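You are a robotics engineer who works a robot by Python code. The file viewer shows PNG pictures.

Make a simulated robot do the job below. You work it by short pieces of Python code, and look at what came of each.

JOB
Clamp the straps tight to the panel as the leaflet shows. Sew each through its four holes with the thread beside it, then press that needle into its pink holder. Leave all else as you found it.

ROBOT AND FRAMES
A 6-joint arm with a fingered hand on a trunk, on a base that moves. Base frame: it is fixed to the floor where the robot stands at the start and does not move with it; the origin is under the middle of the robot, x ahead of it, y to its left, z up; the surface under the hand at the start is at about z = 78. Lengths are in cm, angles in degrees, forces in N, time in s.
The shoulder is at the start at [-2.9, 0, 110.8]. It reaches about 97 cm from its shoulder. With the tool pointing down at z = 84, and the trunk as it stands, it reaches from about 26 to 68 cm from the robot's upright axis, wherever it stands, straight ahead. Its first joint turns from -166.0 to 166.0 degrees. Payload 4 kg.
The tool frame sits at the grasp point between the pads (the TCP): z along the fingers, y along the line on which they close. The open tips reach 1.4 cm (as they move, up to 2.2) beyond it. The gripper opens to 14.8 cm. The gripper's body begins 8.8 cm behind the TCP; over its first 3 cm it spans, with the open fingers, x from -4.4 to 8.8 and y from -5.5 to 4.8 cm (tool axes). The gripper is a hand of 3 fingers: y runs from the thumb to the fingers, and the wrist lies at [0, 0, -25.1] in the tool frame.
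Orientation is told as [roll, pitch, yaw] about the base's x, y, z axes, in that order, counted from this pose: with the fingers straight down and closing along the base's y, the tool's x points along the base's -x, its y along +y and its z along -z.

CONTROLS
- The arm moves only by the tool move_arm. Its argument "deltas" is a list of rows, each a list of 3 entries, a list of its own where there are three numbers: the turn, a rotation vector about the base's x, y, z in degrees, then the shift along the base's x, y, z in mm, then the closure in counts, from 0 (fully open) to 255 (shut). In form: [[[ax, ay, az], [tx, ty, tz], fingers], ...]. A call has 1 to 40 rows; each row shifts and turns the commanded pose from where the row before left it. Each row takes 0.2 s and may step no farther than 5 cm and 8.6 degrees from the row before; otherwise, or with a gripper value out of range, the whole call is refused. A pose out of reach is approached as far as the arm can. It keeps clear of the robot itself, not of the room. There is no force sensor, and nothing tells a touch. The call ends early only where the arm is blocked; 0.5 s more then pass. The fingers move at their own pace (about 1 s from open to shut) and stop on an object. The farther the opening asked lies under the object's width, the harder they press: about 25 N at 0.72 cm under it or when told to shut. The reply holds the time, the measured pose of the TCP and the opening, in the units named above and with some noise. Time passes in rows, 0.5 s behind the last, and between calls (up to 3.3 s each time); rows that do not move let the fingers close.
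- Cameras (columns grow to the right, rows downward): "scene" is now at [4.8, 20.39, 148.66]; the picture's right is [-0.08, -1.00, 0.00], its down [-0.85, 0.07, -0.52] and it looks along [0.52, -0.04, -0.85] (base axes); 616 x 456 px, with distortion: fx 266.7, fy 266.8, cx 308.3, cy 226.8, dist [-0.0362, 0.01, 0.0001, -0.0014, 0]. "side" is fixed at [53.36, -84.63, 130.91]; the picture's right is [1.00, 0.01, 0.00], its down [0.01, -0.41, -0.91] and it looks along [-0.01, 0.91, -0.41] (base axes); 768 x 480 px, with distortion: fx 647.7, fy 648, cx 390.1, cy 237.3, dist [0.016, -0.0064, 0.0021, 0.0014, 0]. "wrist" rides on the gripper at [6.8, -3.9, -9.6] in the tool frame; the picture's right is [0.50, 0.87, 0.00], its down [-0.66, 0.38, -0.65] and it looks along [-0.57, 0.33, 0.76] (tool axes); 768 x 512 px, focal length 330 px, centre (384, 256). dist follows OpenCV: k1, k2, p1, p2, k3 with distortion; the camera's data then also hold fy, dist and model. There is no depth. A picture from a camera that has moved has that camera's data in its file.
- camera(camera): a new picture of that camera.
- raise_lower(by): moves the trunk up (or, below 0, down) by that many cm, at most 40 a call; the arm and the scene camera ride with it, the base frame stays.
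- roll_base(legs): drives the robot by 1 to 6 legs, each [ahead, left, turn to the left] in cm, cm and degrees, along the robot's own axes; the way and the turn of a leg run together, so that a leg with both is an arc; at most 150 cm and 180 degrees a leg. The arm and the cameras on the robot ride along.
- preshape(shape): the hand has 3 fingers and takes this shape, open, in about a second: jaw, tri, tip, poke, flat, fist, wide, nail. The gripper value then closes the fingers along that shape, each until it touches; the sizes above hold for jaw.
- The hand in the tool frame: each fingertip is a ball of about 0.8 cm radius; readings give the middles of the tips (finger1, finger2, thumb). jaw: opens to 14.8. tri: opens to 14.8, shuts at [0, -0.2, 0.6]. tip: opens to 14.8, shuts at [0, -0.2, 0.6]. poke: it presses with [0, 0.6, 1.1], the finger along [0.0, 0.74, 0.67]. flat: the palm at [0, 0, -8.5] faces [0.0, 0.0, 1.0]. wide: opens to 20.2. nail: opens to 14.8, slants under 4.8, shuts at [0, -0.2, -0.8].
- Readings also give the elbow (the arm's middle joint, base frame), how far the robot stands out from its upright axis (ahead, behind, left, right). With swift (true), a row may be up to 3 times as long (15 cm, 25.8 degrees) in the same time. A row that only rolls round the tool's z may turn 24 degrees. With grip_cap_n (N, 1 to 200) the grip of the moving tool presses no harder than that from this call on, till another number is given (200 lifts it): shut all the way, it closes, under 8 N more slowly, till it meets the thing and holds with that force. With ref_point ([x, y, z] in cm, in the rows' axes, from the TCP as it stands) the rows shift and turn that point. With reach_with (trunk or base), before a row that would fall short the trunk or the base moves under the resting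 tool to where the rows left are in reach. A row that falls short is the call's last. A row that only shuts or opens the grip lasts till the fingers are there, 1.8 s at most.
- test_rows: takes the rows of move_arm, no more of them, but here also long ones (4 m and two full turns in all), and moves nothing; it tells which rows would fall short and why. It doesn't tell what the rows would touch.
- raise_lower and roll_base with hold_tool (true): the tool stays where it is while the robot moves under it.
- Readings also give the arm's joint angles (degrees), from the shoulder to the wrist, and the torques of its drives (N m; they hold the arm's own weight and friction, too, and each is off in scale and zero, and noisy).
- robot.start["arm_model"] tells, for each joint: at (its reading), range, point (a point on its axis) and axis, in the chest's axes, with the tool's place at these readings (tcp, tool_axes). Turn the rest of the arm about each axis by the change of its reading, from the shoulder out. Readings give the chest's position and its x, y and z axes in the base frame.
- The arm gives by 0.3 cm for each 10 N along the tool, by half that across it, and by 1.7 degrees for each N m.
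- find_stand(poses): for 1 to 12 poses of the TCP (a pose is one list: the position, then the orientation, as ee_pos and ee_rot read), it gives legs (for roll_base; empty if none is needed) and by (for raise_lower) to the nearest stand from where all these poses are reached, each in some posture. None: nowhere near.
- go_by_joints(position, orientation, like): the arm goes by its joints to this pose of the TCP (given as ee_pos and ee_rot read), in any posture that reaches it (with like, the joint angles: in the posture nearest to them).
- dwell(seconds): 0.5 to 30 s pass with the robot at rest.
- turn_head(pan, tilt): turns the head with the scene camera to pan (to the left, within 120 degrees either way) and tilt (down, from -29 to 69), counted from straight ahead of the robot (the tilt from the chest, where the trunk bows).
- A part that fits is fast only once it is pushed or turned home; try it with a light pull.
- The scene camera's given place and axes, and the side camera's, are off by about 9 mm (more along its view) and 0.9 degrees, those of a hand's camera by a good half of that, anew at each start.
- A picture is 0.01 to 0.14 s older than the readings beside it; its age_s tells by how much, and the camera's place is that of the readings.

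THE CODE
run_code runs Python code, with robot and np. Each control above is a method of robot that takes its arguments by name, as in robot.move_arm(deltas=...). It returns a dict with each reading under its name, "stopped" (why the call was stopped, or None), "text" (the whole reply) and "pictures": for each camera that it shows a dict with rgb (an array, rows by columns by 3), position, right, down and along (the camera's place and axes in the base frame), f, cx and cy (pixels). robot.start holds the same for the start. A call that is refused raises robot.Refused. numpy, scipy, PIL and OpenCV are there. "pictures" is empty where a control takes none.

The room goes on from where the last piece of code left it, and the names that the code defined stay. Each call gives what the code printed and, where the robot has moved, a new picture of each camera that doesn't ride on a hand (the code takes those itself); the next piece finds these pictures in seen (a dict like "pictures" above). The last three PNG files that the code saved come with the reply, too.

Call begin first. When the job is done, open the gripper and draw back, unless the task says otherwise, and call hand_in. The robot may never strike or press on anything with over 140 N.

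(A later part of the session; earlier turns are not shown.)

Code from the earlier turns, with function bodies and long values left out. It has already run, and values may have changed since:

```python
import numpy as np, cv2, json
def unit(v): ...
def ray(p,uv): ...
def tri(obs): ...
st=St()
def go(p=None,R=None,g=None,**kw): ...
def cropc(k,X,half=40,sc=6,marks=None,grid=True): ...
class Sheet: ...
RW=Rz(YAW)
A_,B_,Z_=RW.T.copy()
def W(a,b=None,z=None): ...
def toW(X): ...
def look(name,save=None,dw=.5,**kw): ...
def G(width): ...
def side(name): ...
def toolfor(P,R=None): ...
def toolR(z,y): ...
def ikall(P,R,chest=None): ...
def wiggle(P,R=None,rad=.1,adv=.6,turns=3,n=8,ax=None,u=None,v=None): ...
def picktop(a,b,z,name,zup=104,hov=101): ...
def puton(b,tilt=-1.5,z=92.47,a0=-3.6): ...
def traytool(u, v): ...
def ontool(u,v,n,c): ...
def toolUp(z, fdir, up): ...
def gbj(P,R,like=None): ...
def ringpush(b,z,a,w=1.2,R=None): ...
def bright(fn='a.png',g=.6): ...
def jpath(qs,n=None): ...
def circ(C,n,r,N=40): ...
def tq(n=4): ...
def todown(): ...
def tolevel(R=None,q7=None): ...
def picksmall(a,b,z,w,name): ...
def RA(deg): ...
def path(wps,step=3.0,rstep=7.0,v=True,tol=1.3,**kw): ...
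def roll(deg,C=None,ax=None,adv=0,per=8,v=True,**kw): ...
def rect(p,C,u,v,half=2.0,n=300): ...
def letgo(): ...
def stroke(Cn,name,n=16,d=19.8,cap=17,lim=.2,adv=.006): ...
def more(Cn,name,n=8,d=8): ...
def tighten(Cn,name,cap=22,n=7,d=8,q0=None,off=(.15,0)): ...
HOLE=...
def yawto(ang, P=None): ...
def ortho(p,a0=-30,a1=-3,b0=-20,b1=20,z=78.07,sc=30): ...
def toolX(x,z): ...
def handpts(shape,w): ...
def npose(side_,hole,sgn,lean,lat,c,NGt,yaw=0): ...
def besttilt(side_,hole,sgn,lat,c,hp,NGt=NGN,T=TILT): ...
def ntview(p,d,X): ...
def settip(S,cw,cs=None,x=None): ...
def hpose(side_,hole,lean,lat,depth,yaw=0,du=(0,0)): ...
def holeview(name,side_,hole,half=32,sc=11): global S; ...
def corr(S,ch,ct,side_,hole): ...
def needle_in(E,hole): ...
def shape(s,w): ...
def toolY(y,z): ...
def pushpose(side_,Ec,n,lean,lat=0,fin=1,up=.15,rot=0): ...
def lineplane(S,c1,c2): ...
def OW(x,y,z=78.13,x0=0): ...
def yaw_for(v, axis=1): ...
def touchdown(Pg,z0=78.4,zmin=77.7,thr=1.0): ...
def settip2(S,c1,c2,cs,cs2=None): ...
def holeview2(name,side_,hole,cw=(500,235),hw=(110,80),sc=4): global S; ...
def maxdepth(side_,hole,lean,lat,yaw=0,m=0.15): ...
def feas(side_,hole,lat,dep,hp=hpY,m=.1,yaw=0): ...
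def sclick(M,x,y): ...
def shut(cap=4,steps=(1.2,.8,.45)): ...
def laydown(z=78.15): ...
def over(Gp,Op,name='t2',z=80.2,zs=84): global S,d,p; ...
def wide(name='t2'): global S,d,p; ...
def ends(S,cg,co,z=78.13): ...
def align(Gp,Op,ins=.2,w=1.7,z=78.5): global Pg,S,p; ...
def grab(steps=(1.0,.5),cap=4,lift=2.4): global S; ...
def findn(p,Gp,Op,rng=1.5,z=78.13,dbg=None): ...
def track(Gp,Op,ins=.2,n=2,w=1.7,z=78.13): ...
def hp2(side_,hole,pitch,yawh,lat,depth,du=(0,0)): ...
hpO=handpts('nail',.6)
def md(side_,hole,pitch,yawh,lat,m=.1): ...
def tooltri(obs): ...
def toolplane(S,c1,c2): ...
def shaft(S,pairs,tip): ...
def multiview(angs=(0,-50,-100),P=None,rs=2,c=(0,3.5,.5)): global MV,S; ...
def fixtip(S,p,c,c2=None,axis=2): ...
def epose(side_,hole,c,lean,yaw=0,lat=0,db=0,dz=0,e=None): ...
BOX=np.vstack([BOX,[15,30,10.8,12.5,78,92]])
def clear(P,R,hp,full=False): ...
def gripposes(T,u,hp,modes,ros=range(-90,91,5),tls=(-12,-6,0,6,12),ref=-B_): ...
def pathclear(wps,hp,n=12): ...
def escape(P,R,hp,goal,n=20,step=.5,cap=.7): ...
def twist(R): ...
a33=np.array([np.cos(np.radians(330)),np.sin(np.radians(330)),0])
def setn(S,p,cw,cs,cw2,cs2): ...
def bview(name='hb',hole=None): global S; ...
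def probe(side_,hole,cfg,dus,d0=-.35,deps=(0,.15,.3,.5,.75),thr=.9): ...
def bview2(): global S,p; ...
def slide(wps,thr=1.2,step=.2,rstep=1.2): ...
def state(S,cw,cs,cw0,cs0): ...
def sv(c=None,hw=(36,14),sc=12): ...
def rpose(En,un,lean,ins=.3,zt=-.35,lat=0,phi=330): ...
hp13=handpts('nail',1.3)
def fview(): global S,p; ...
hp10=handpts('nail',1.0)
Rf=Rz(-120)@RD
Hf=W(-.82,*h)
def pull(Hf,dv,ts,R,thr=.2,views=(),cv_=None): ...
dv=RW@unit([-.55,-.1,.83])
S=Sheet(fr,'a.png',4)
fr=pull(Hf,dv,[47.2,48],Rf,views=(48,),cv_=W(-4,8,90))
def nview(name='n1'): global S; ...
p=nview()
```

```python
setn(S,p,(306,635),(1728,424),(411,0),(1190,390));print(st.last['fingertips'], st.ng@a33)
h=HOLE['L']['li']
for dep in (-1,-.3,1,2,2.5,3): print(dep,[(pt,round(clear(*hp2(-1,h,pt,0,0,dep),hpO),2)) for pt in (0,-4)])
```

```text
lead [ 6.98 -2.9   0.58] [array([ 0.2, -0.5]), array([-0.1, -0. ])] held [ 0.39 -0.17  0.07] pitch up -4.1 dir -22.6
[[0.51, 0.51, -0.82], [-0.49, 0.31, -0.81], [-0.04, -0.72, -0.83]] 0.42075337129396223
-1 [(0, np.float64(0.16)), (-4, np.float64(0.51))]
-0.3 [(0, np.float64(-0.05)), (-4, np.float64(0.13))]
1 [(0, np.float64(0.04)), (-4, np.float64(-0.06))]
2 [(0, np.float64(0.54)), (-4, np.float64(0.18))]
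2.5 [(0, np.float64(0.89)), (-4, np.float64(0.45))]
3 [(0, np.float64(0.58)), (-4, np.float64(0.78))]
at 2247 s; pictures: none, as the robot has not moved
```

```python
BOX=np.array([b for b in BOX if not (b[4]==104 and b[5]==106.9)])
RING=[]
for bc in (6.15,-5.97):
    for t in np.linspace(0,np.pi,15): RING.append([-.85,-.45,bc+1.55*np.cos(t)-.2,bc+1.55*np.cos(t)+.2,104,105.35+1.55*np.sin(t)])
BOX=np.vstack([BOX,RING])
for la in (0,-8,-12,-16):
    print('lat',la,[(dep,round(clear(*hp2(-1,h,0,0,la,dep),hpO),2)) for dep in (-1,-.3,.5,1,2,2.5,3,3.5)])
pin=st.ng.copy()
for la in (0,-8,-12,-16):
    print('lat',la,[(l,round(clear(*epose(-1,h,2.95,l,-120,la,0,0,pin),handpts('nail',1.1)),2)) for l in (4,7,10,13,16)])
En=W(3.3,h[0],h[1]-.12)
for phi in (330,210):
  for la in (-20,-10,0,10,20):
    print('back',phi,la,[(l,round(clear(*rpose(En,-A_,l,ins=.2,lat=la,phi=phi),hp13),2)) for l in (4,7,10,13,16,19)])
```

```text
lat 0 [(-1, np.float64(0.16)), (-0.3, np.float64(-0.05)), (0.5, np.float64(-0.06)), (1, np.float64(0.04)), (2, np.float64(0.54)), (2.5, np.float64(0.89)), (3, np.float64(0.59)), (3.5, np.float64(0.16))]
lat -8 [(-1, np.float64(0.37)), (-0.3, np.float64(0.19)), (0.5, np.float64(0.18)), (1, np.float64(0.27)), (2, np.float64(0.73)), (2.5, np.float64(1.05)), (3, np.float64(0.84)), (3.5, np.float64(0.47))]
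lat -12 [(-1, np.float64(0.61)), (-0.3, np.float64(0.45)), (0.5, np.float64(0.44)), (1, np.float64(0.52)), (2, np.float64(0.94)), (2.5, np.float64(1.24)), (3, np.float64(1.02)), (3.5, np.float64(0.52))]
lat -16 [(-1, np.float64(0.94)), (-0.3, np.float64(0.79)), (0.5, np.float64(0.78)), (1, np.float64(0.85)), (2, np.float64(1.23)), (2.5, np.float64(1.51)), (3, np.float64(1.02)), (3.5, np.float64(0.52))]
lat 0 [(4, np.float64(-0.31)), (7, np.float64(0.1)), (10, np.float64(0.57)), (13, np.float64(1.07)), (16, np.float64(1.28))]
lat -8 [(4, np.float64(0.03)), (7, np.float64(0.5)), (10, np.float64(0.76)), (13, np.float64(1.0)), (16, np.float64(1.23))]
lat -12 [(4, np.float64(0.16)), (7, np.float64(0.52)), (10, np.float64(0.75)), (13, np.float64(0.94)), (16, np.float64(1.14))]
lat -16 [(4, np.float64(0.2)), (7, np.float64(0.37)), (10, np.float64(0.57)), (13, np.float64(0.77)), (16, np.float64(0.99))]
back 330 -20 [(4, np.float64(-0.14)), (7, np.float64(0.06)), (10, np.float64(0.27)), (13, np.float64(0.48)), (16, np.float64(0.25)), (19, np.float64(0.01))]
back 330 -10 [(4, np.float64(-0.14)), (7, np.float64(0.06)), (10, np.float64(0.27)), (13, np.float64(0.48)), (16, np.float64(0.29)), (19, np.float64(0.05))]
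back 330 0 [(4, np.float64(-0.55)), (7, np.float64(-0.04)), (10, np.float64(0.31)), (13, np.float64(0.54)), (16, np.float64(0.31)), (19, np.float64(0.06))]
back 330 10 [(4, np.float64(-0.62)), (7, np.float64(-0.09)), (10, np.float64(0.27)), (13, np.float64(0.48)), (16, np.float64(0.29)), (19, np.float64(0.05))]
back 330 20 [(4, np.float64(-0.14)), (7, np.float64(0.06)), (10, np.float64(0.27)), (13, np.float64(0.48)), (16, np.float64(0.25)), (19, np.float64(0.01))]
back 210 -20 [(4, np.float64(-0.14)), (7, np.float64(0.06)), (10, np.float64(0.27)), (13, np.float64(0.48)), (16, np.float64(0.25)), (19, np.float64(0.01))]
back 210 -10 [(4, np.float64(-0.14)), (7, np.float64(0.06)), (10, np.float64(0.27)), (13, np.float64(0.48)), (16, np.float64(0.29)), (19, np.float64(0.05))]
back 210 0 [(4, np.float64(-0.55)), (7, np.float64(-0.04)), (10, np.float64(0.31)), (13, np.float64(0.54)), (16, np.float64(0.31)), (19, np.float64(0.06))]
back 210 10 [(4, np.float64(-0.62)), (7, np.float64(-0.09)), (10, np.float64(0.27)), (13, np.float64(0.48)), (16, np.float64(0.29)), (19, np.float64(0.05))]
back 210 20 [(4, np.float64(-0.14)), (7, np.float64(0.06)), (10, np.float64(0.27)), (13, np.float64(0.48)), (16, np.float64(0.25)), (19, np.float64(0.01))]
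at 2247 s; pictures: none, as the robot has not moved
```

```python
def aim(side_,hole,cfg,dep=-.45,du=(-.2,.4),n=1):
    global S,p
    du=np.array(du,float)
    for i in range(n+1):
        P,R=hp2(side_,hole,*cfg,dep,du=du);go(P,R,step=.5,rstep=2,v=False);p=look('ha',v=False)
        T=toW(p['TP']+p['TR']@st.nt);T0=toW(np.add(*(lambda q:(q[0],q[1]@st.nt))(hp2(side_,hole,*cfg,dep))))
        if i<n: du=du-(T-T0)[1:]
    print('lead',T,'wanted',T0,'du',du,'nloc',p['nloc']);aview(side_,hole);return tuple(du)
def aview(side_,hole):
    global S,p
    p=look('ha',v=False);d=side('has');af=-.82 if side_<0 else .1
    nd=[p['TP']+p['TR']@(st.nt*t+st.ng*(1-t)) for t in (1,.8,.6,.4)];hs=[x for k in HOLE for x in HOLE[k].values()]
    S=Sheet([cropc(p,(384,120),(146.67,106.67),3,marks=[W(a_,*x) for x in hs for a_ in (-.82,.1)]+nd),cropc(d,W(af+side_*.8,*hole),(27.5,20),16,marks=[W(-.82,*x) for x in hs]+nd)],'a.png')
cfg=(0,0,-10)
go(*hp2(-1,h,*cfg,-2,du=(-.2,.4)),step=.7,rstep=2,v=False)
du=aim(-1,h,cfg)
```

```text
lead [-1.45  5.29 97.41] wanted [-1.27  5.25 97.42] du [-0.24  0.41] nloc 2
at 2254 s; pictures: scene, side, a.png
```

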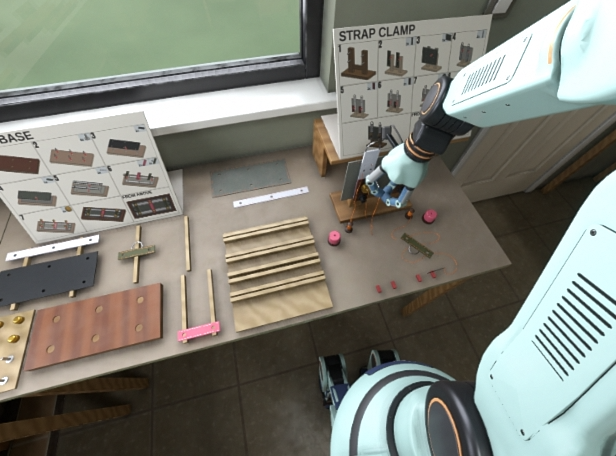

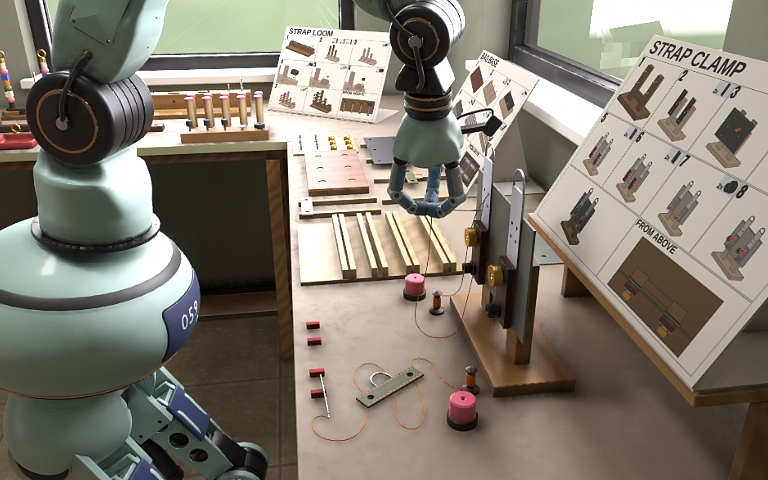

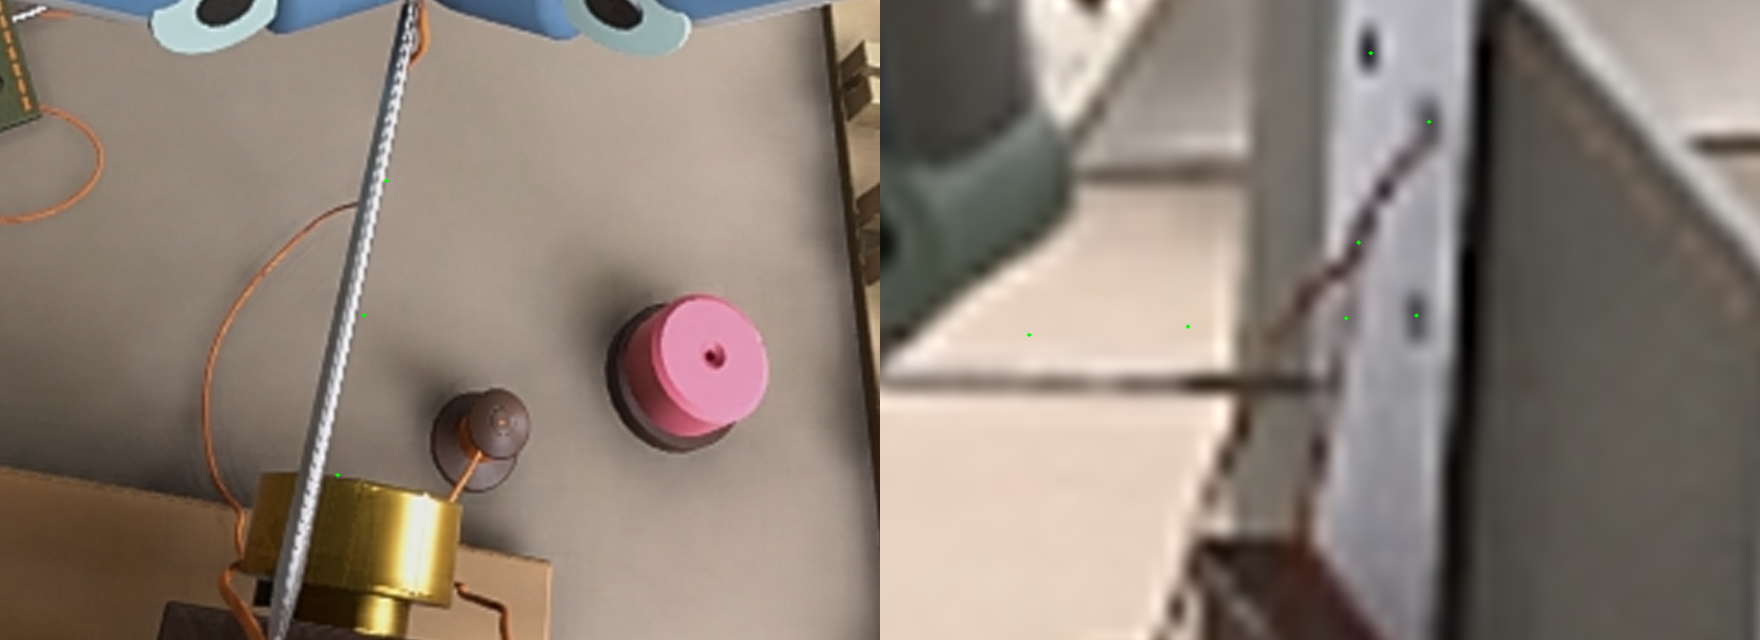

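```python
import inspect
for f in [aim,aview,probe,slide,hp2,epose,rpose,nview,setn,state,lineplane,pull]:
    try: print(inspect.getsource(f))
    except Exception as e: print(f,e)
```

```text
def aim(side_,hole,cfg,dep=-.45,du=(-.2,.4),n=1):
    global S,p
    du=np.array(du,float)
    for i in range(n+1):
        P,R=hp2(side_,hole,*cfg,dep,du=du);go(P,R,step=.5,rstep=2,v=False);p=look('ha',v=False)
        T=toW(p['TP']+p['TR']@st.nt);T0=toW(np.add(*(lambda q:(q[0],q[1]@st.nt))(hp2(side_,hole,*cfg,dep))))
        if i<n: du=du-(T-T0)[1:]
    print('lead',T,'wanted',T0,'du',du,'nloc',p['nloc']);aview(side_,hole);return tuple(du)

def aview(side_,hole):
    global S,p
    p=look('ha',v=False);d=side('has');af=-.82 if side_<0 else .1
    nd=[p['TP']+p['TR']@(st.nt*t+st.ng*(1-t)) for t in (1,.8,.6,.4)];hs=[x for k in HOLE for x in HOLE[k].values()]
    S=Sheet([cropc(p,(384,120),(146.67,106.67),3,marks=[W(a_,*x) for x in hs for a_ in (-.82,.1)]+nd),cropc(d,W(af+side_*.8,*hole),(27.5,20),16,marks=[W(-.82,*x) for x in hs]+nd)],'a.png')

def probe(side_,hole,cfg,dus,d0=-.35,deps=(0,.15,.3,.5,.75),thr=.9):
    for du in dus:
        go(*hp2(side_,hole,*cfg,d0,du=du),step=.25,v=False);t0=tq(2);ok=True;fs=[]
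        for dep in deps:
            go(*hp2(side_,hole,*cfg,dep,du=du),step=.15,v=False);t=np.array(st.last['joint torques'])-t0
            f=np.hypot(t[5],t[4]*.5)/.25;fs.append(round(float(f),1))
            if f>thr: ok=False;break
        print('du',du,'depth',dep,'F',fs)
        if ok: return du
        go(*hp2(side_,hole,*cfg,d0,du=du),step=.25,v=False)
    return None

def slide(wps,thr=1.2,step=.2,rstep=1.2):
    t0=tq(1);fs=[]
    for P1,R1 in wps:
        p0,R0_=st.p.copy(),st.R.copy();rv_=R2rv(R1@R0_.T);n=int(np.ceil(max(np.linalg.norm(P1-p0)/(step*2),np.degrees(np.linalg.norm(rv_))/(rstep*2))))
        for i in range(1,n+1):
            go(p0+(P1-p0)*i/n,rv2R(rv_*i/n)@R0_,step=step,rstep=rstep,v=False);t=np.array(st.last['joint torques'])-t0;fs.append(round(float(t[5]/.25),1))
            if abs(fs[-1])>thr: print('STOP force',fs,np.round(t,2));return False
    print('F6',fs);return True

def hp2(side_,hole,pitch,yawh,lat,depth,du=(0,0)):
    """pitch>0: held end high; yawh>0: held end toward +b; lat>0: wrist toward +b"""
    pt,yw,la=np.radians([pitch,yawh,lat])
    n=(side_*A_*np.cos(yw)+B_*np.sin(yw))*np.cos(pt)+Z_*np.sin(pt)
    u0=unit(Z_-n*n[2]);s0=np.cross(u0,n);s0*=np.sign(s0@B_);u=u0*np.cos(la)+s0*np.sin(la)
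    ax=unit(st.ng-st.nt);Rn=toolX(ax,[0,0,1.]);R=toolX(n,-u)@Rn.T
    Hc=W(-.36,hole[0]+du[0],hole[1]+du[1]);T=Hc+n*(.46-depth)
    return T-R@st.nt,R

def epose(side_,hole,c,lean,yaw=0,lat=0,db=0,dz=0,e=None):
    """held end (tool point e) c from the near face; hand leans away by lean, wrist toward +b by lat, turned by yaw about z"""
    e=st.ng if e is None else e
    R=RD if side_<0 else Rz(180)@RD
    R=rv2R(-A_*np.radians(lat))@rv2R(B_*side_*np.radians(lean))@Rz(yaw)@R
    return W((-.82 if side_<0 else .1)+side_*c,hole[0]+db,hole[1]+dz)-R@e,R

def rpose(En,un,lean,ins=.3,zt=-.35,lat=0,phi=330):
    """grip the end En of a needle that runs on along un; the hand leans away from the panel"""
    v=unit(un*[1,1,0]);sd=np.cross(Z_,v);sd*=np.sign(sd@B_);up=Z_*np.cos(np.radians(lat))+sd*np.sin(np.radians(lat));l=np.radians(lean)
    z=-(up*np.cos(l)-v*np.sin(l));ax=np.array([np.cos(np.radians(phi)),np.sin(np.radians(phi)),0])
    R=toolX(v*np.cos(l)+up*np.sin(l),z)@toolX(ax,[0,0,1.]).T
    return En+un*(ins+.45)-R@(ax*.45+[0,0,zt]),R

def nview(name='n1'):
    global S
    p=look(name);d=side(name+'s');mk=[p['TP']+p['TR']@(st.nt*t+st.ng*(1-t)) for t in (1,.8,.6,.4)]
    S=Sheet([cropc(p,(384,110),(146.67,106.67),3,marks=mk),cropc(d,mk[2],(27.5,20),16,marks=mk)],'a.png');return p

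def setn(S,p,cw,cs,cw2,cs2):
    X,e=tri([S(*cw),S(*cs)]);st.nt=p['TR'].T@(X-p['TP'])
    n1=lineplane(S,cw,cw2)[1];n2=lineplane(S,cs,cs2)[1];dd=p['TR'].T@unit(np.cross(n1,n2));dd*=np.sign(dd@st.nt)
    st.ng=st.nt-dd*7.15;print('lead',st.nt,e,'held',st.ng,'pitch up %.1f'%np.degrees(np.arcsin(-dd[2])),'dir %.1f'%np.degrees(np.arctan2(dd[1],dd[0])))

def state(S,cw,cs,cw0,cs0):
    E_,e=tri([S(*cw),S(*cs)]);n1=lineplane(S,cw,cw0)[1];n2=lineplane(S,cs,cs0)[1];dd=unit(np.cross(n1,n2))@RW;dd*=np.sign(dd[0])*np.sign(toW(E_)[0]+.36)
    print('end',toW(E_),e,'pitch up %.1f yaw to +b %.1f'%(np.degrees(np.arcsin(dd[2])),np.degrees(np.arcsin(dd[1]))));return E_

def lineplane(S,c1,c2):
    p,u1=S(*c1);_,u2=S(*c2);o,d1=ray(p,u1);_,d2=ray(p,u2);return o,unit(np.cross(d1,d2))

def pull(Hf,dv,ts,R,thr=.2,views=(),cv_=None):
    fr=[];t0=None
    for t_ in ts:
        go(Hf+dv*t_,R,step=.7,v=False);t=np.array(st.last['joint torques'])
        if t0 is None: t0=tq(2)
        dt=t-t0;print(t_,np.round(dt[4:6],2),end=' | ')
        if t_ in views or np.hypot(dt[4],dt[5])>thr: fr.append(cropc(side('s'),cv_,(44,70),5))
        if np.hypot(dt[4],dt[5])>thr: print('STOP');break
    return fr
at 2254 s; pictures: none, as the robot has not moved
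```

```python
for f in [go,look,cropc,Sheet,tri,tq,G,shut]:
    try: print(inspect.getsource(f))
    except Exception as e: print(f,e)
p=look('ha',v=False);d=side('has');h=HOLE['L']['li']
nd=[p['TP']+p['TR']@(st.nt*t+st.ng*(1-t)) for t in (1,.8,.6,.4)];hs=[x for k in HOLE for x in HOLE[k].values()]
S=Sheet([cropc(p,(384,140),(183.33,133.33),2.4,marks=[W(a_,*x) for x in hs for a_ in (-.82,)]+nd),cropc(d,W(-3.5,*h),(44,32),10,marks=[W(-.82,*x) for x in hs]+nd)],'a.png')
print(st.last['text'])
```

```text
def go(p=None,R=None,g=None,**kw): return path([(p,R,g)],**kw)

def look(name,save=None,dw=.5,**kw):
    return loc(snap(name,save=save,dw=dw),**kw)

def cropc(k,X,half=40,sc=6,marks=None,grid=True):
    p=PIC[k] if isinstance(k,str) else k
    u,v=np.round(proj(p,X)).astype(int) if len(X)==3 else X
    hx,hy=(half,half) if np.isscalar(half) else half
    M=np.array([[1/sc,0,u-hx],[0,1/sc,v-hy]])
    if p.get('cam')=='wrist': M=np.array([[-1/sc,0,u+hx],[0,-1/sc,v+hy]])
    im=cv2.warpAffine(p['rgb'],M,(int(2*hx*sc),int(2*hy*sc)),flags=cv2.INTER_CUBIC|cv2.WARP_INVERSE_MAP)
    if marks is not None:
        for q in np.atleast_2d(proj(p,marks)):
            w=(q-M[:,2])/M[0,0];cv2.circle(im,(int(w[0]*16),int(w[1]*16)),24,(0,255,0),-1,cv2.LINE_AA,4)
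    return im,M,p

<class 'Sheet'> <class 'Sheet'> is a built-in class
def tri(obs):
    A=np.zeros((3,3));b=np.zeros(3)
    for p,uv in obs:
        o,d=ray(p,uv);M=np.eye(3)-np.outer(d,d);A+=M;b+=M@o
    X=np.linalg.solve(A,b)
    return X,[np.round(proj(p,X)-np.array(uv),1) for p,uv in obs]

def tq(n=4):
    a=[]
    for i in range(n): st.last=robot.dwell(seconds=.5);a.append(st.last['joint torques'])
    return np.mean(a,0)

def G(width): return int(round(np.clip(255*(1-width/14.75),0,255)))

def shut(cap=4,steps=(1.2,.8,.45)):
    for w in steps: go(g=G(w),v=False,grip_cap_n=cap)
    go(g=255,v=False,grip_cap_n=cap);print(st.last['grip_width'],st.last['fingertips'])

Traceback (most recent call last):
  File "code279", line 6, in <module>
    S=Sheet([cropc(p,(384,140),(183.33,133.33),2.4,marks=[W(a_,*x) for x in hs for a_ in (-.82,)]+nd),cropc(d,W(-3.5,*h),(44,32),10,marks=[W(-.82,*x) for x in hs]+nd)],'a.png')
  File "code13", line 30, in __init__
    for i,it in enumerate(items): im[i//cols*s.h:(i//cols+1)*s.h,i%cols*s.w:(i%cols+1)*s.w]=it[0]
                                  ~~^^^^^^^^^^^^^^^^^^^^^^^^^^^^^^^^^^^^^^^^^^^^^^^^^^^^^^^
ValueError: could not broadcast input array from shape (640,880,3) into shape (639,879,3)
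at 2255 s; pictures: scene, side
```

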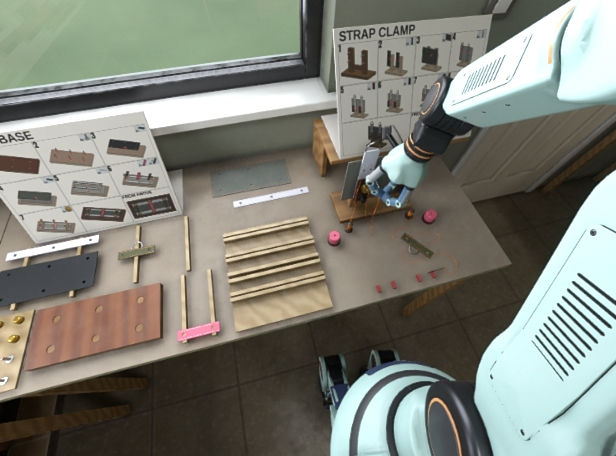

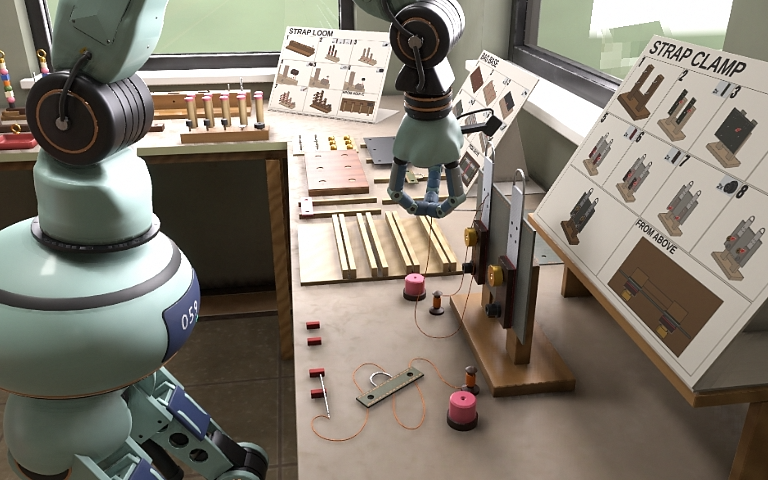

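```python
S=Sheet([cropc(p,(384,140),(176,128),2.5,marks=[W(a_,*x) for x in hs for a_ in (-.82,)]+nd),cropc(d,W(-3.5,*h),(44,32),10,marks=[W(-.82,*x) for x in hs]+nd)],'a.png')
print(st.last['text'])
```

```text
t: 2254.2
ee_pos: [57.79, -0.81, 97.25]
ee_rot: [-10.8, -0.2, 166.9]
grip_width: 0.0
shape: nail
fingertips: [[0.51, 0.51, -0.82], [-0.41, 0.34, -0.73], [-0.04, -0.72, -0.83]]
joint angles: [7.3, 13.1, 0.0, 114.7, 17.2, 44.2, 83.3]
joint torques: [0.36, -12.4, 0.62, -7.98, -0.1, -0.05, -0.13]
elbow: [30.53, -1.62, 144.4]
trunk travel left (down, up): [-25.9, 5.8]
robot x, y, heading: [16.06, -0.3, -0.0]
stands out: [51.5, 28.8, 34.0, 26.0]
chest position: [10.16, 0.01, 111.27]
chest axes: [[0.9891, -0.003, -0.1474], [0.0031, 1.0, 0.0], [0.1474, -0.0005, 0.9891]]
head pan, tilt: [-4.6, 58.6]
at 2255 s; pictures: a.png
```

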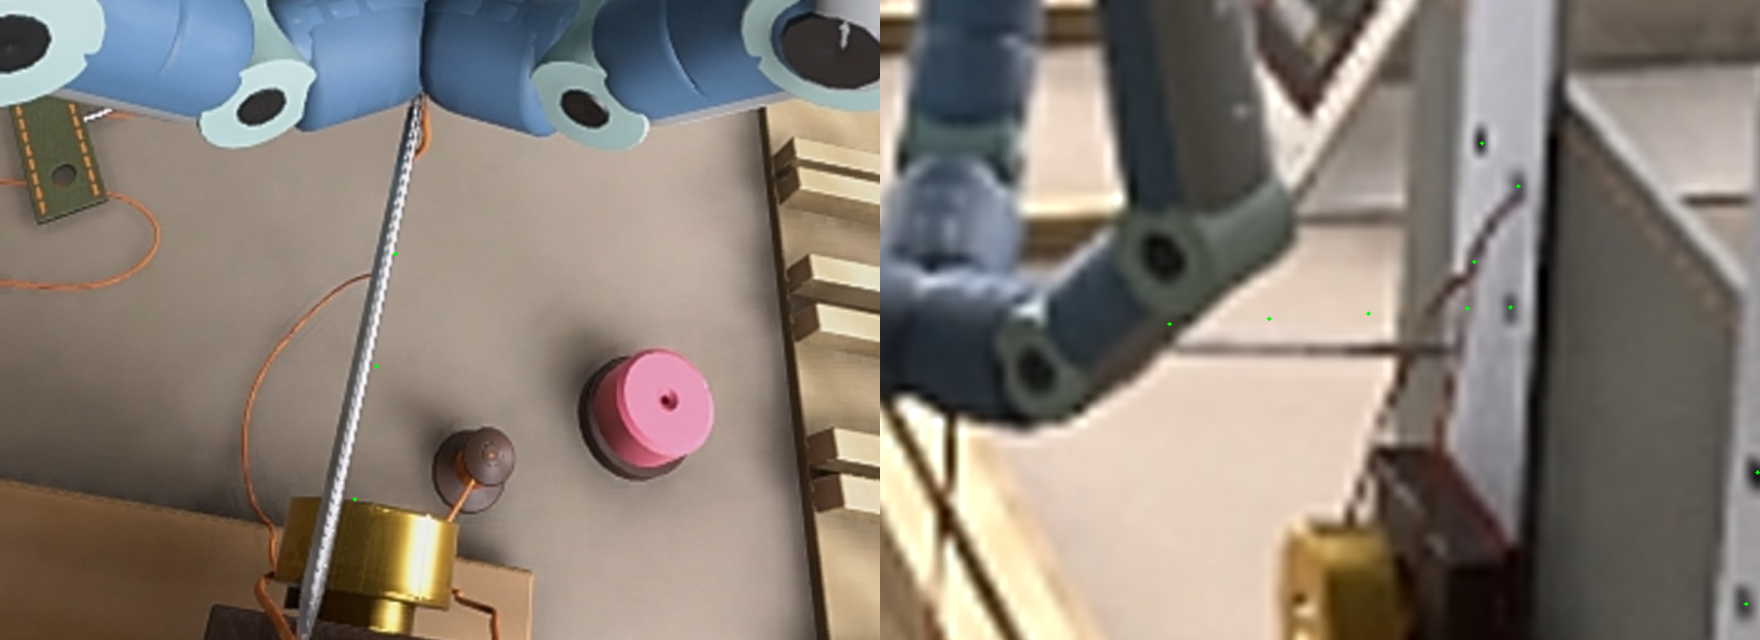

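```python
o1,n1=lineplane(S,(415,100),(309,600));o2,n2=lineplane(S,(1190,349),(1440,350))
dd=unit(np.cross(n1,n2));dd*=np.sign(dd@A_)
def hit(o,n,pp,uv):
    o_,d_=ray(pp,uv);return o_+d_*((o-o_)@n)/(d_@n)
T=hit(o1,n1,*S(1458,350));print('tip',toW(T),'dir',dd@RW)
E=hit(o2,n2,*S(416,95));print('pt at fingers',toW(E),np.linalg.norm(T-E),p['TR'].T@(E-p['TP']))
print(p['TR'].T@(T-p['TP']),p['TR'].T@(T-dd*7.15-p['TP']))
S2=Sheet([cropc(p,(400,50),(88,64),5,marks=[T]+nd),cropc(d,T,(22,16),20,marks=[W(-.82,*x) for x in hs]+nd)],'a.png')
```

```text
tip [-1.61  5.01 96.91] dir [ 1.   -0.03 -0.05]
pt at fingers [-8.3   5.22 97.23] 6.705267118128593 [ 0.67 -0.17  0.27]
[ 6.92 -2.48  1.02] [ 0.25 -0.02  0.22]
at 2255 s; pictures: a.png
```

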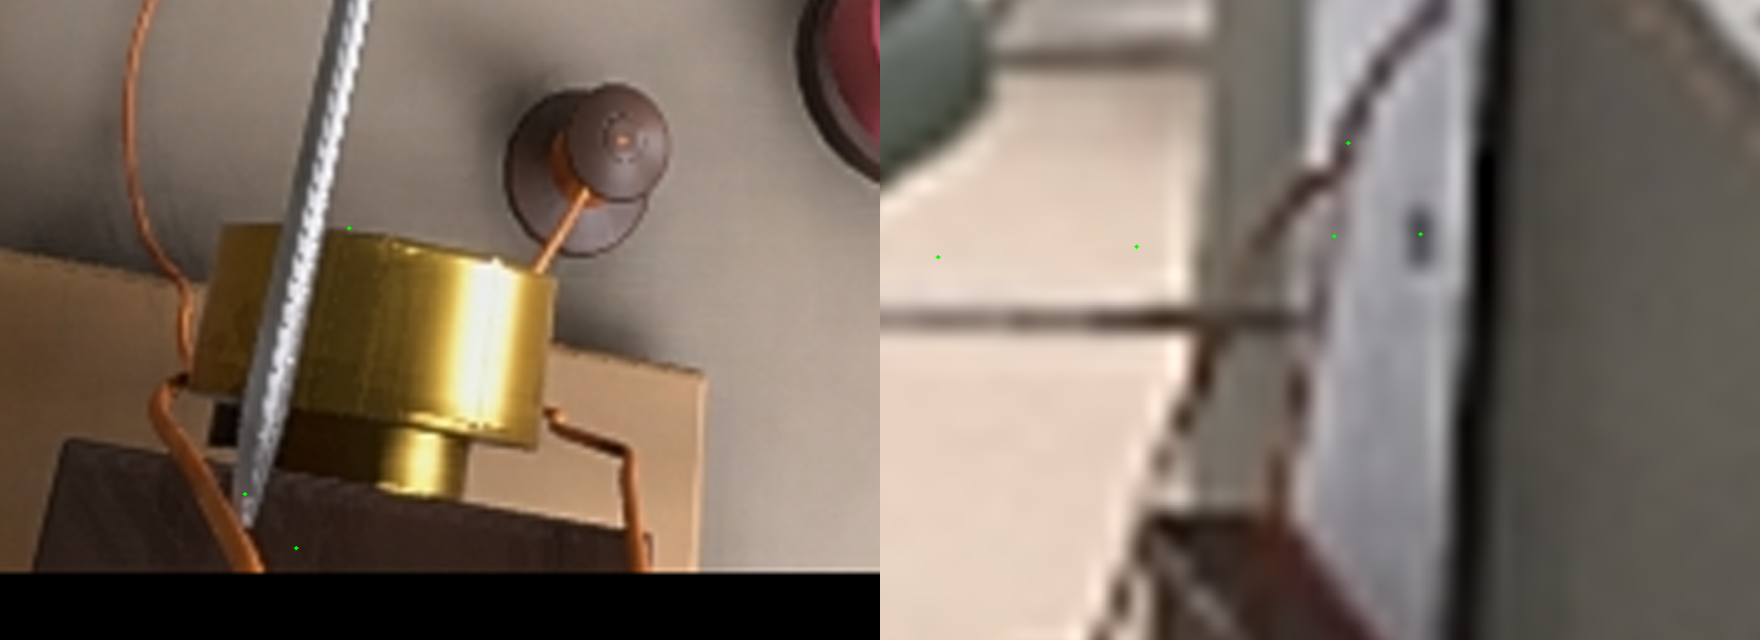

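```python
T,e=tri([S2(245,530),S2(1325,318)]);print(toW(T),e)
st.nt=p['TR'].T@(T-p['TP']);st.ng=st.nt-p['TR'].T@dd*7.15;print(st.nt,st.ng)
go(st.p-A_*.5+B_*.3,st.R,step=.3,v=False)
cfg=(0,0,-10)
du=aim(-1,h,cfg,dep=-.6,du=(-.24,.41),n=1)
```

```text
[-1.49  5.06 96.89] [array([-0.7,  1.5]), array([0.3, 0. ])]
[ 7.01 -2.56  1.05] [ 0.34 -0.11  0.25]
lead [-1.61  5.27 97.39] wanted [-1.42  5.25 97.42] du [-0.27  0.43] nloc 0
at 2260 s; pictures: scene, side, a.png
```

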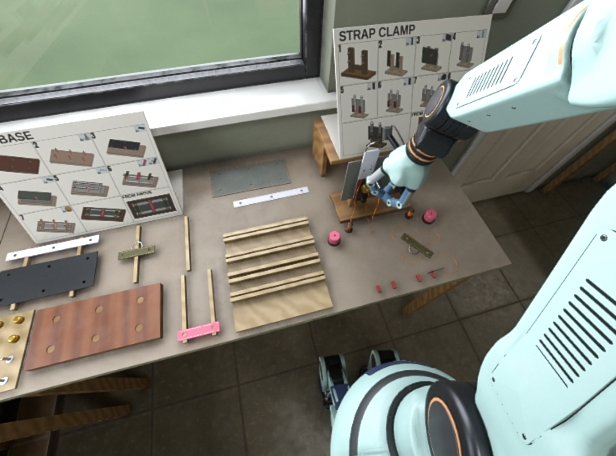

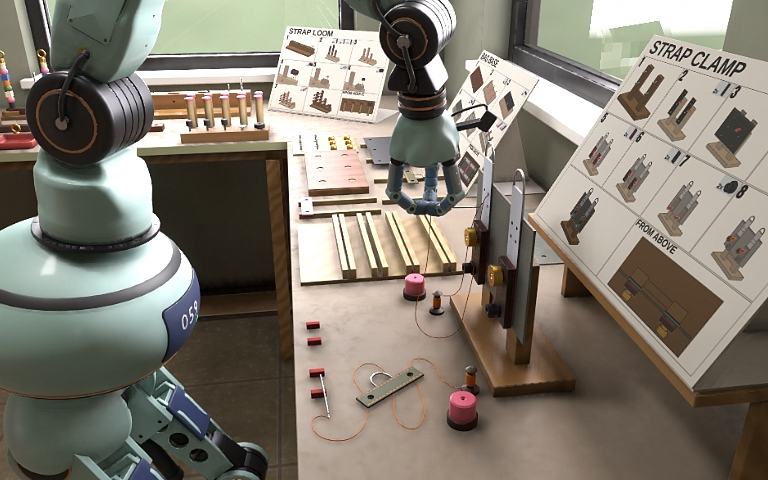

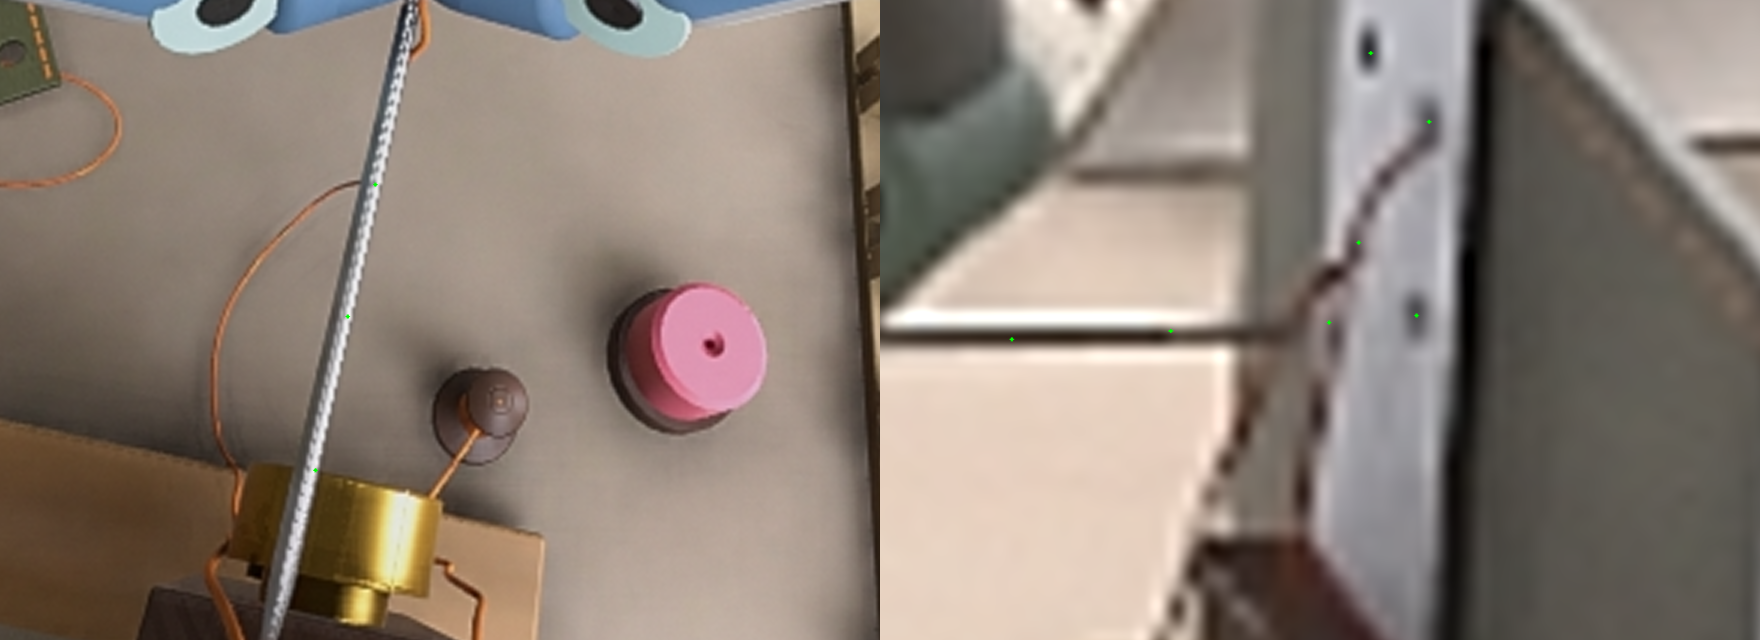

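```python
d0_=np.array(du)+(.1,.14)
res=probe(-1,h,cfg,[tuple(d0_),tuple(d0_+(0,.2)),tuple(d0_+(.2,.15)),tuple(d0_+(-.2,.15))],d0=-.2,deps=(.15,.35,.55,.8,1.1),thr=.8)
print(res);aview(-1,h)
```

```text
du (np.float64(-0.16949979351160968), np.float64(0.5723383604651844)) depth 0.8 F [0.2, 0.2, 0.0, 2.3]
du (np.float64(-0.16949979351160968), np.float64(0.7723383604651843)) depth 0.35 F [0.1, 1.9]
du (np.float64(0.03050020648839033), np.float64(0.7223383604651844)) depth 0.35 F [0.5, 2.2]
du (np.float64(-0.36949979351160966), np.float64(0.7223383604651844)) depth 0.55 F [0.1, 0.3, 3.2]
None
at 2285 s; pictures: scene, side, a.png
```

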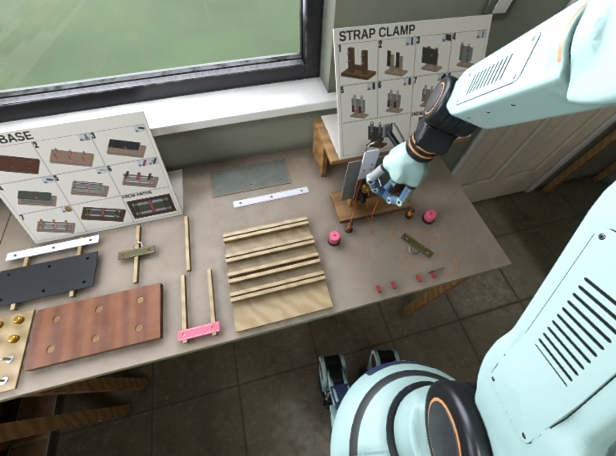

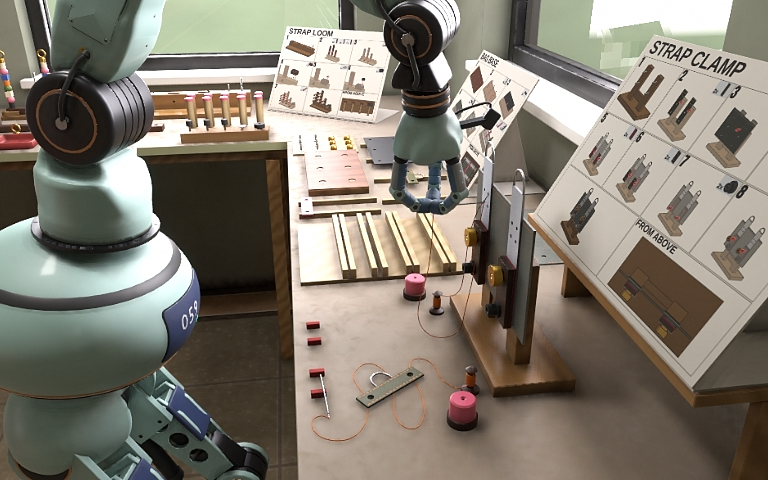

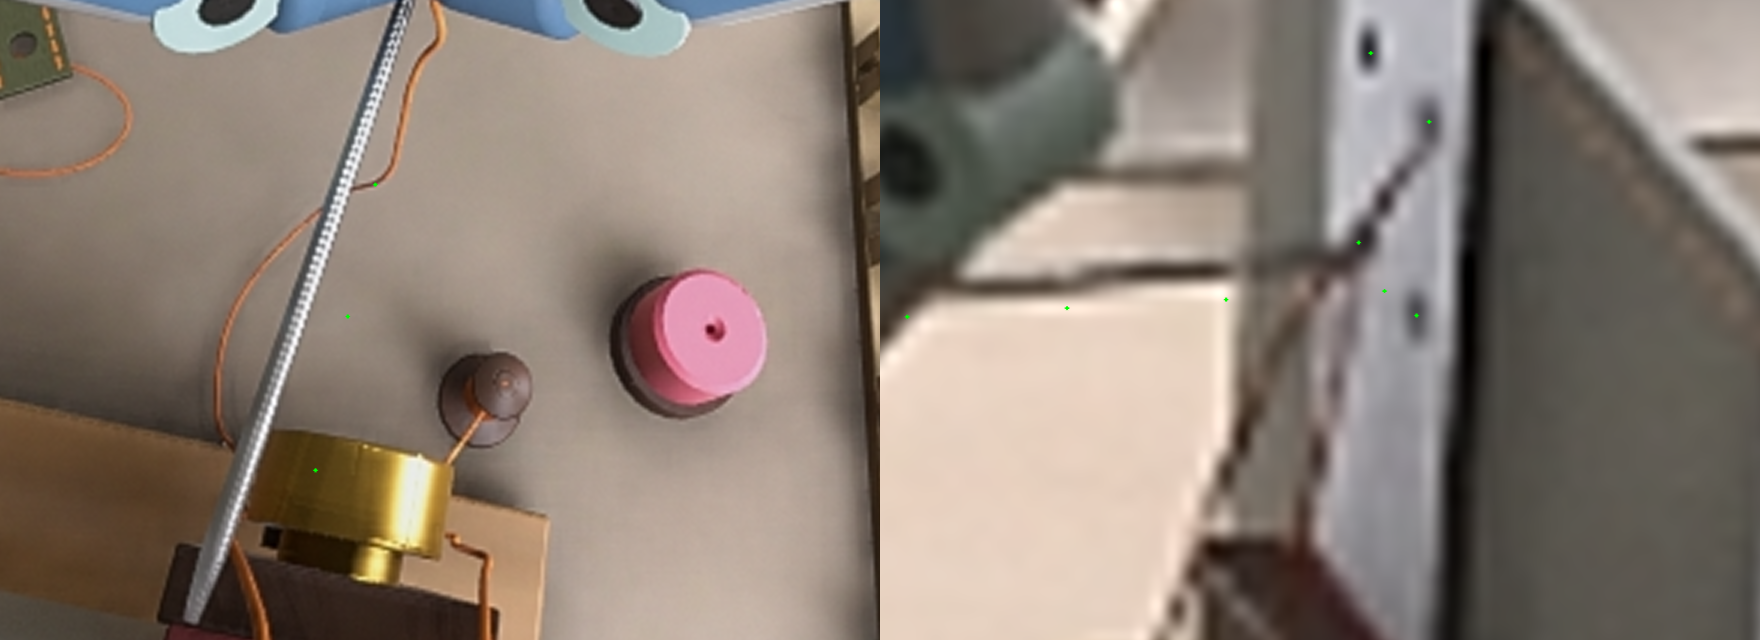

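```python
setn(S,p,(190,620),(1365,254),(400,10),(980,287))
print(toW(p['TP']+p['TR']@st.nt),st.last['fingertips'])
go(st.p-A_*.5,st.R,step=.3,v=False)
p=nview()
```

```text
lead [ 7.05 -1.91  0.26] [array([-3.4,  6.6]), array([ 1.1, -0. ])] held [ 0.15 -0.04  0.12] pitch up -1.1 dir -15.2
[-1.43  4.42 98.35] [[0.51, 0.51, -0.82], [-0.41, 0.34, -0.73], [-0.04, -0.72, -0.83]]
loc n 3 corr [ 0.02  0.06  0.01  0.03 -0.01 -0.01] tool W [-9.18  5.16 97.94] vs cmd [-0.12  0.3  -0.41] [0.1  0.01 0.15]
at 2286 s; pictures: scene, side, a.png
```

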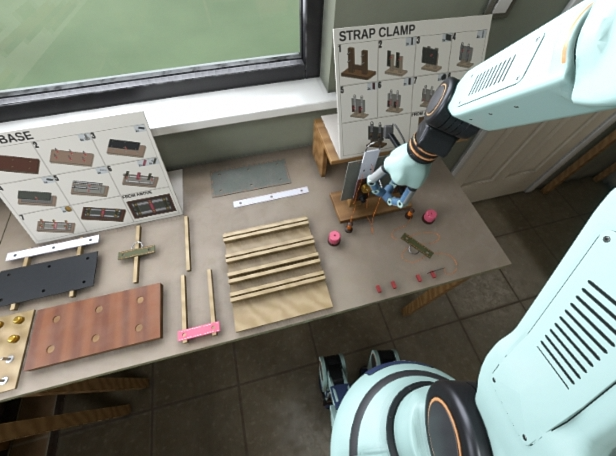

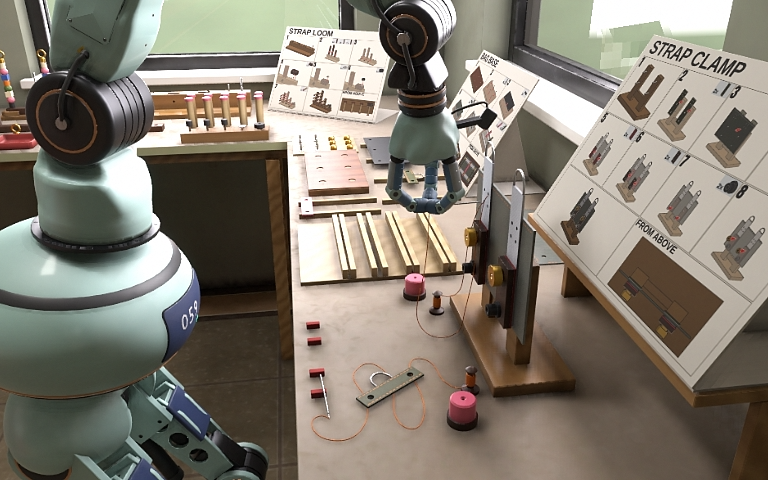

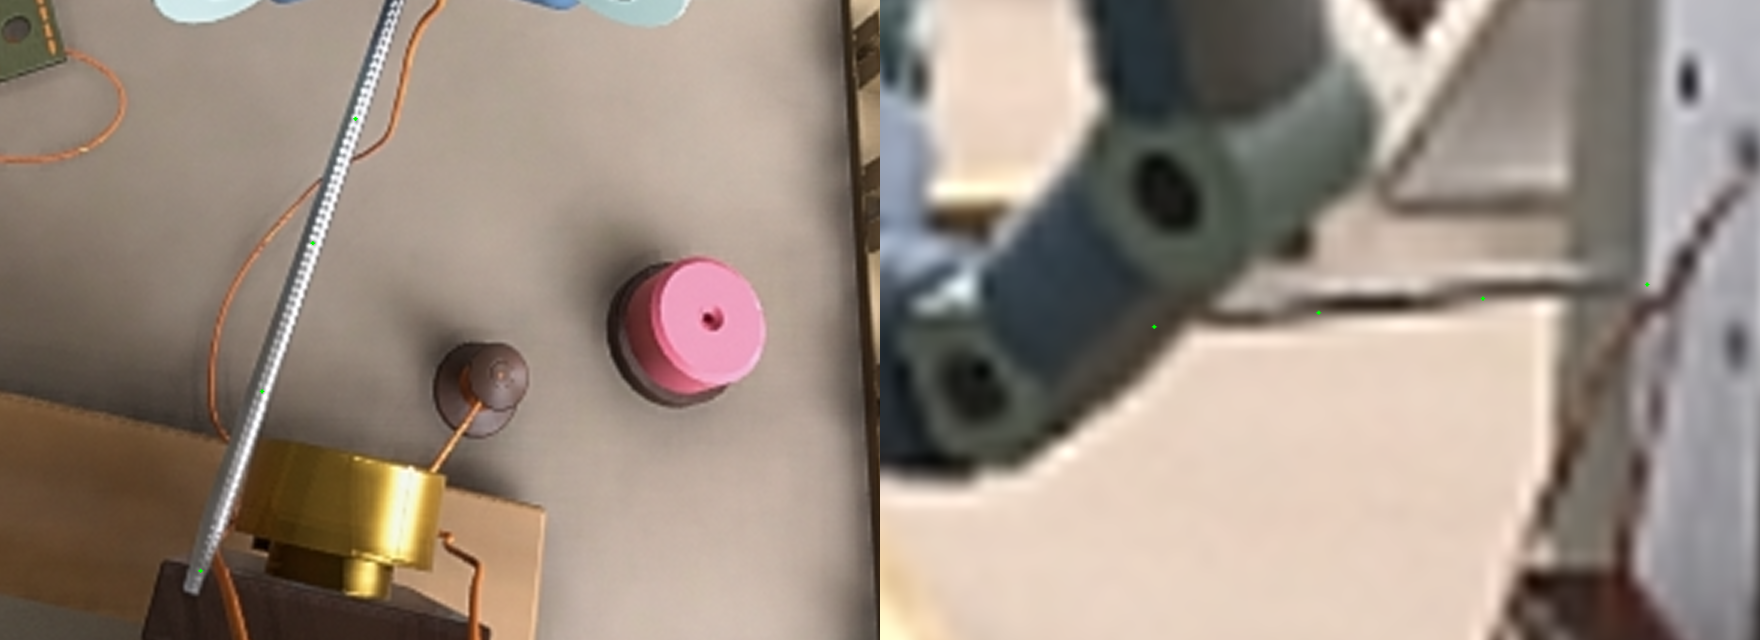

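```python
def setn2(S,p,cw,cw2,cs,cs2):
    o1,n1=lineplane(S,cw,cw2);o2,n2=lineplane(S,cs,cs2);T=hit(o2,n2,*S(*cw));st.nt=p['TR'].T@(T-p['TP'])
    dd=p['TR'].T@unit(np.cross(n1,n2));dd*=np.sign(dd@st.nt);st.ng=st.nt-dd*7.15
    print('lead',st.nt,toW(T),'held',st.ng,'pitch up %.1f'%np.degrees(np.arcsin(-dd[2])),'dir %.1f'%np.degrees(np.arctan2(dd[1],dd[0])))
setn2(S,p,(190,594),(394,5),(1550,287),(1230,319))
for yh in (0,5,10):
    for dep in (0,2,4.2):
        P,R=hp2(-1,h,0,yh,-10,dep);print(yh,dep,clear(P,R,hp10,True))
```

```text
lead [ 7.22 -1.96  0.19] [-1.75  4.42 98.46] held [ 0.32 -0.08  0.17] pitch up -0.2 dir -15.2
0 0 (np.float64(-0.2), array([  7.3,  -4.3, -10.8,   2. ]), array([ -0.85,  -0.45,   5.61,   6.01, 104.  , 106.86]), np.float64(12.22), array([  7.3,  -4.3, -10.8,   2. ]))
0 2 (np.float64(0.9), array([  7.3,  -4.3, -10.8,   2. ]), array([ -0.85,  -0.45,   5.61,   6.01, 104.  , 106.86]), np.float64(10.48), array([  7.3,  -4.3, -10.8,   2. ]))
0 4.2 (np.float64(-0.92), array([ 4.73,  2.73, -4.02,  0.92]), array([ -0.52,  -0.2 , -11.5 ,  11.5 ,  84.  , 101.  ]), np.float64(8.55), array([  7.3,  -4.3, -10.8,   2. ]))
5 0 (np.float64(-0.2), array([  7.3,  -4.3, -10.8,   2. ]), array([ -0.85,  -0.45,   5.61,   6.01, 104.  , 106.86]), np.float64(12.2), array([  7.3,  -4.3, -10.8,   2. ]))
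5 2 (np.float64(0.92), array([  7.3,  -4.3, -10.8,   2. ]), array([ -0.85,  -0.45,   5.61,   6.01, 104.  , 106.86]), np.float64(10.46), array([  7.3,  -4.3, -10.8,   2. ]))
5 4.2 (np.float64(-0.78), array([ 4.73,  2.73, -4.02,  0.92]), array([ -0.52,  -0.2 , -11.5 ,  11.5 ,  84.  , 101.  ]), np.float64(8.55), array([  7.3,  -4.3, -10.8,   2. ]))
10 0 (np.float64(-0.19), array([  7.3,  -4.3, -10.8,   2. ]), array([ -0.85,  -0.45,   5.61,   6.01, 104.  , 106.86]), np.float64(12.18), array([  7.3,  -4.3, -10.8,   2. ]))
10 2 (np.float64(0.95), array([  7.3,  -4.3, -10.8,   2. ]), array([ -0.85,  -0.45,   5.61,   6.01, 104.  , 106.86]), np.float64(10.46), array([  7.3,  -4.3, -10.8,   2. ]))
10 4.2 (np.float64(-0.39), array([ 4.73,  2.73, -4.02,  0.92]), array([ -0.52,  -0.2 , -11.5 ,  11.5 ,  84.  , 101.  ]), np.float64(8.57), array([  7.3,  -4.3, -10.8,   2. ]))
at 2286 s; pictures: none, as the robot has not moved
```

```python
for la in (-10,-13,-16):
  for yh in (0,5,8):
    print(la,yh,[round(float(clear(*hp2(-1,h,0,yh,la,dep),hp10,True)[0]),2) for dep in (-.6,-.2,.3,.8,1.5,2.5)])
print(clear(st.p,st.R,hp10,True)[:1])
for c,lean in ((5.5,0),(4.5,3),(3.5,7),(3,10),(2.9,13)):
    print(c,lean,[round(float(clear(*epose(-1,h,c,lean,-120,la,0,0,pin),hp10,True)[0]),2) for la in (-10,-13,-16)])
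```

```text
-10 0 [-0.23, -0.22, -0.13, 0.08, 0.52, 0.52]
-10 5 [-0.23, -0.22, -0.12, 0.1, 0.54, 0.62]
-10 8 [-0.23, -0.22, -0.11, 0.11, 0.56, 0.61]
-13 0 [-0.11, -0.11, -0.02, 0.18, 0.6, 0.52]
-13 5 [-0.12, -0.11, -0.02, 0.19, 0.62, 0.81]
-13 8 [-0.13, -0.11, -0.01, 0.2, 0.62, 0.81]
-16 0 [0.07, 0.07, 0.15, 0.34, 0.74, 0.52]
-16 5 [0.05, 0.06, 0.15, 0.34, 0.73, 0.94]
-16 8 [0.04, 0.06, 0.14, 0.33, 0.73, 1.06]
(np.float64(1.66),)
5.5 0 [1.08, 1.32, 1.59]
4.5 3 [1.19, 1.27, 1.39]
3.5 7 [1.0, 0.99, 0.88]
3 10 [0.82, 0.75, 0.62]
2.9 13 [0.95, 0.85, 0.73]
at 2286 s; pictures: none, as the robot has not moved
```

```python
cfg=(-4,3,-14)
print([round(float(clear(*hp2(-1,h,*cfg,dep),hp10,True)[0]),2) for dep in (-.9,-.6,-.2,.3,.8,1.5,2.5)])
P,R=hp2(-1,h,*cfg,-1.0,du=(-.27,.43));go(P,R,step=.3,rstep=1.2,v=False)
du=aim(-1,h,cfg,dep=-.6,du=(-.27,.43),n=1)
```

```text
[0.11, 0.01, -0.06, -0.05, 0.01, 0.27, 0.91]
lead [-1.61  5.27 97.23] wanted [-1.42  5.31 97.35] du [-0.26  0.36] nloc 0
at 2290 s; pictures: scene, side, a.png
```

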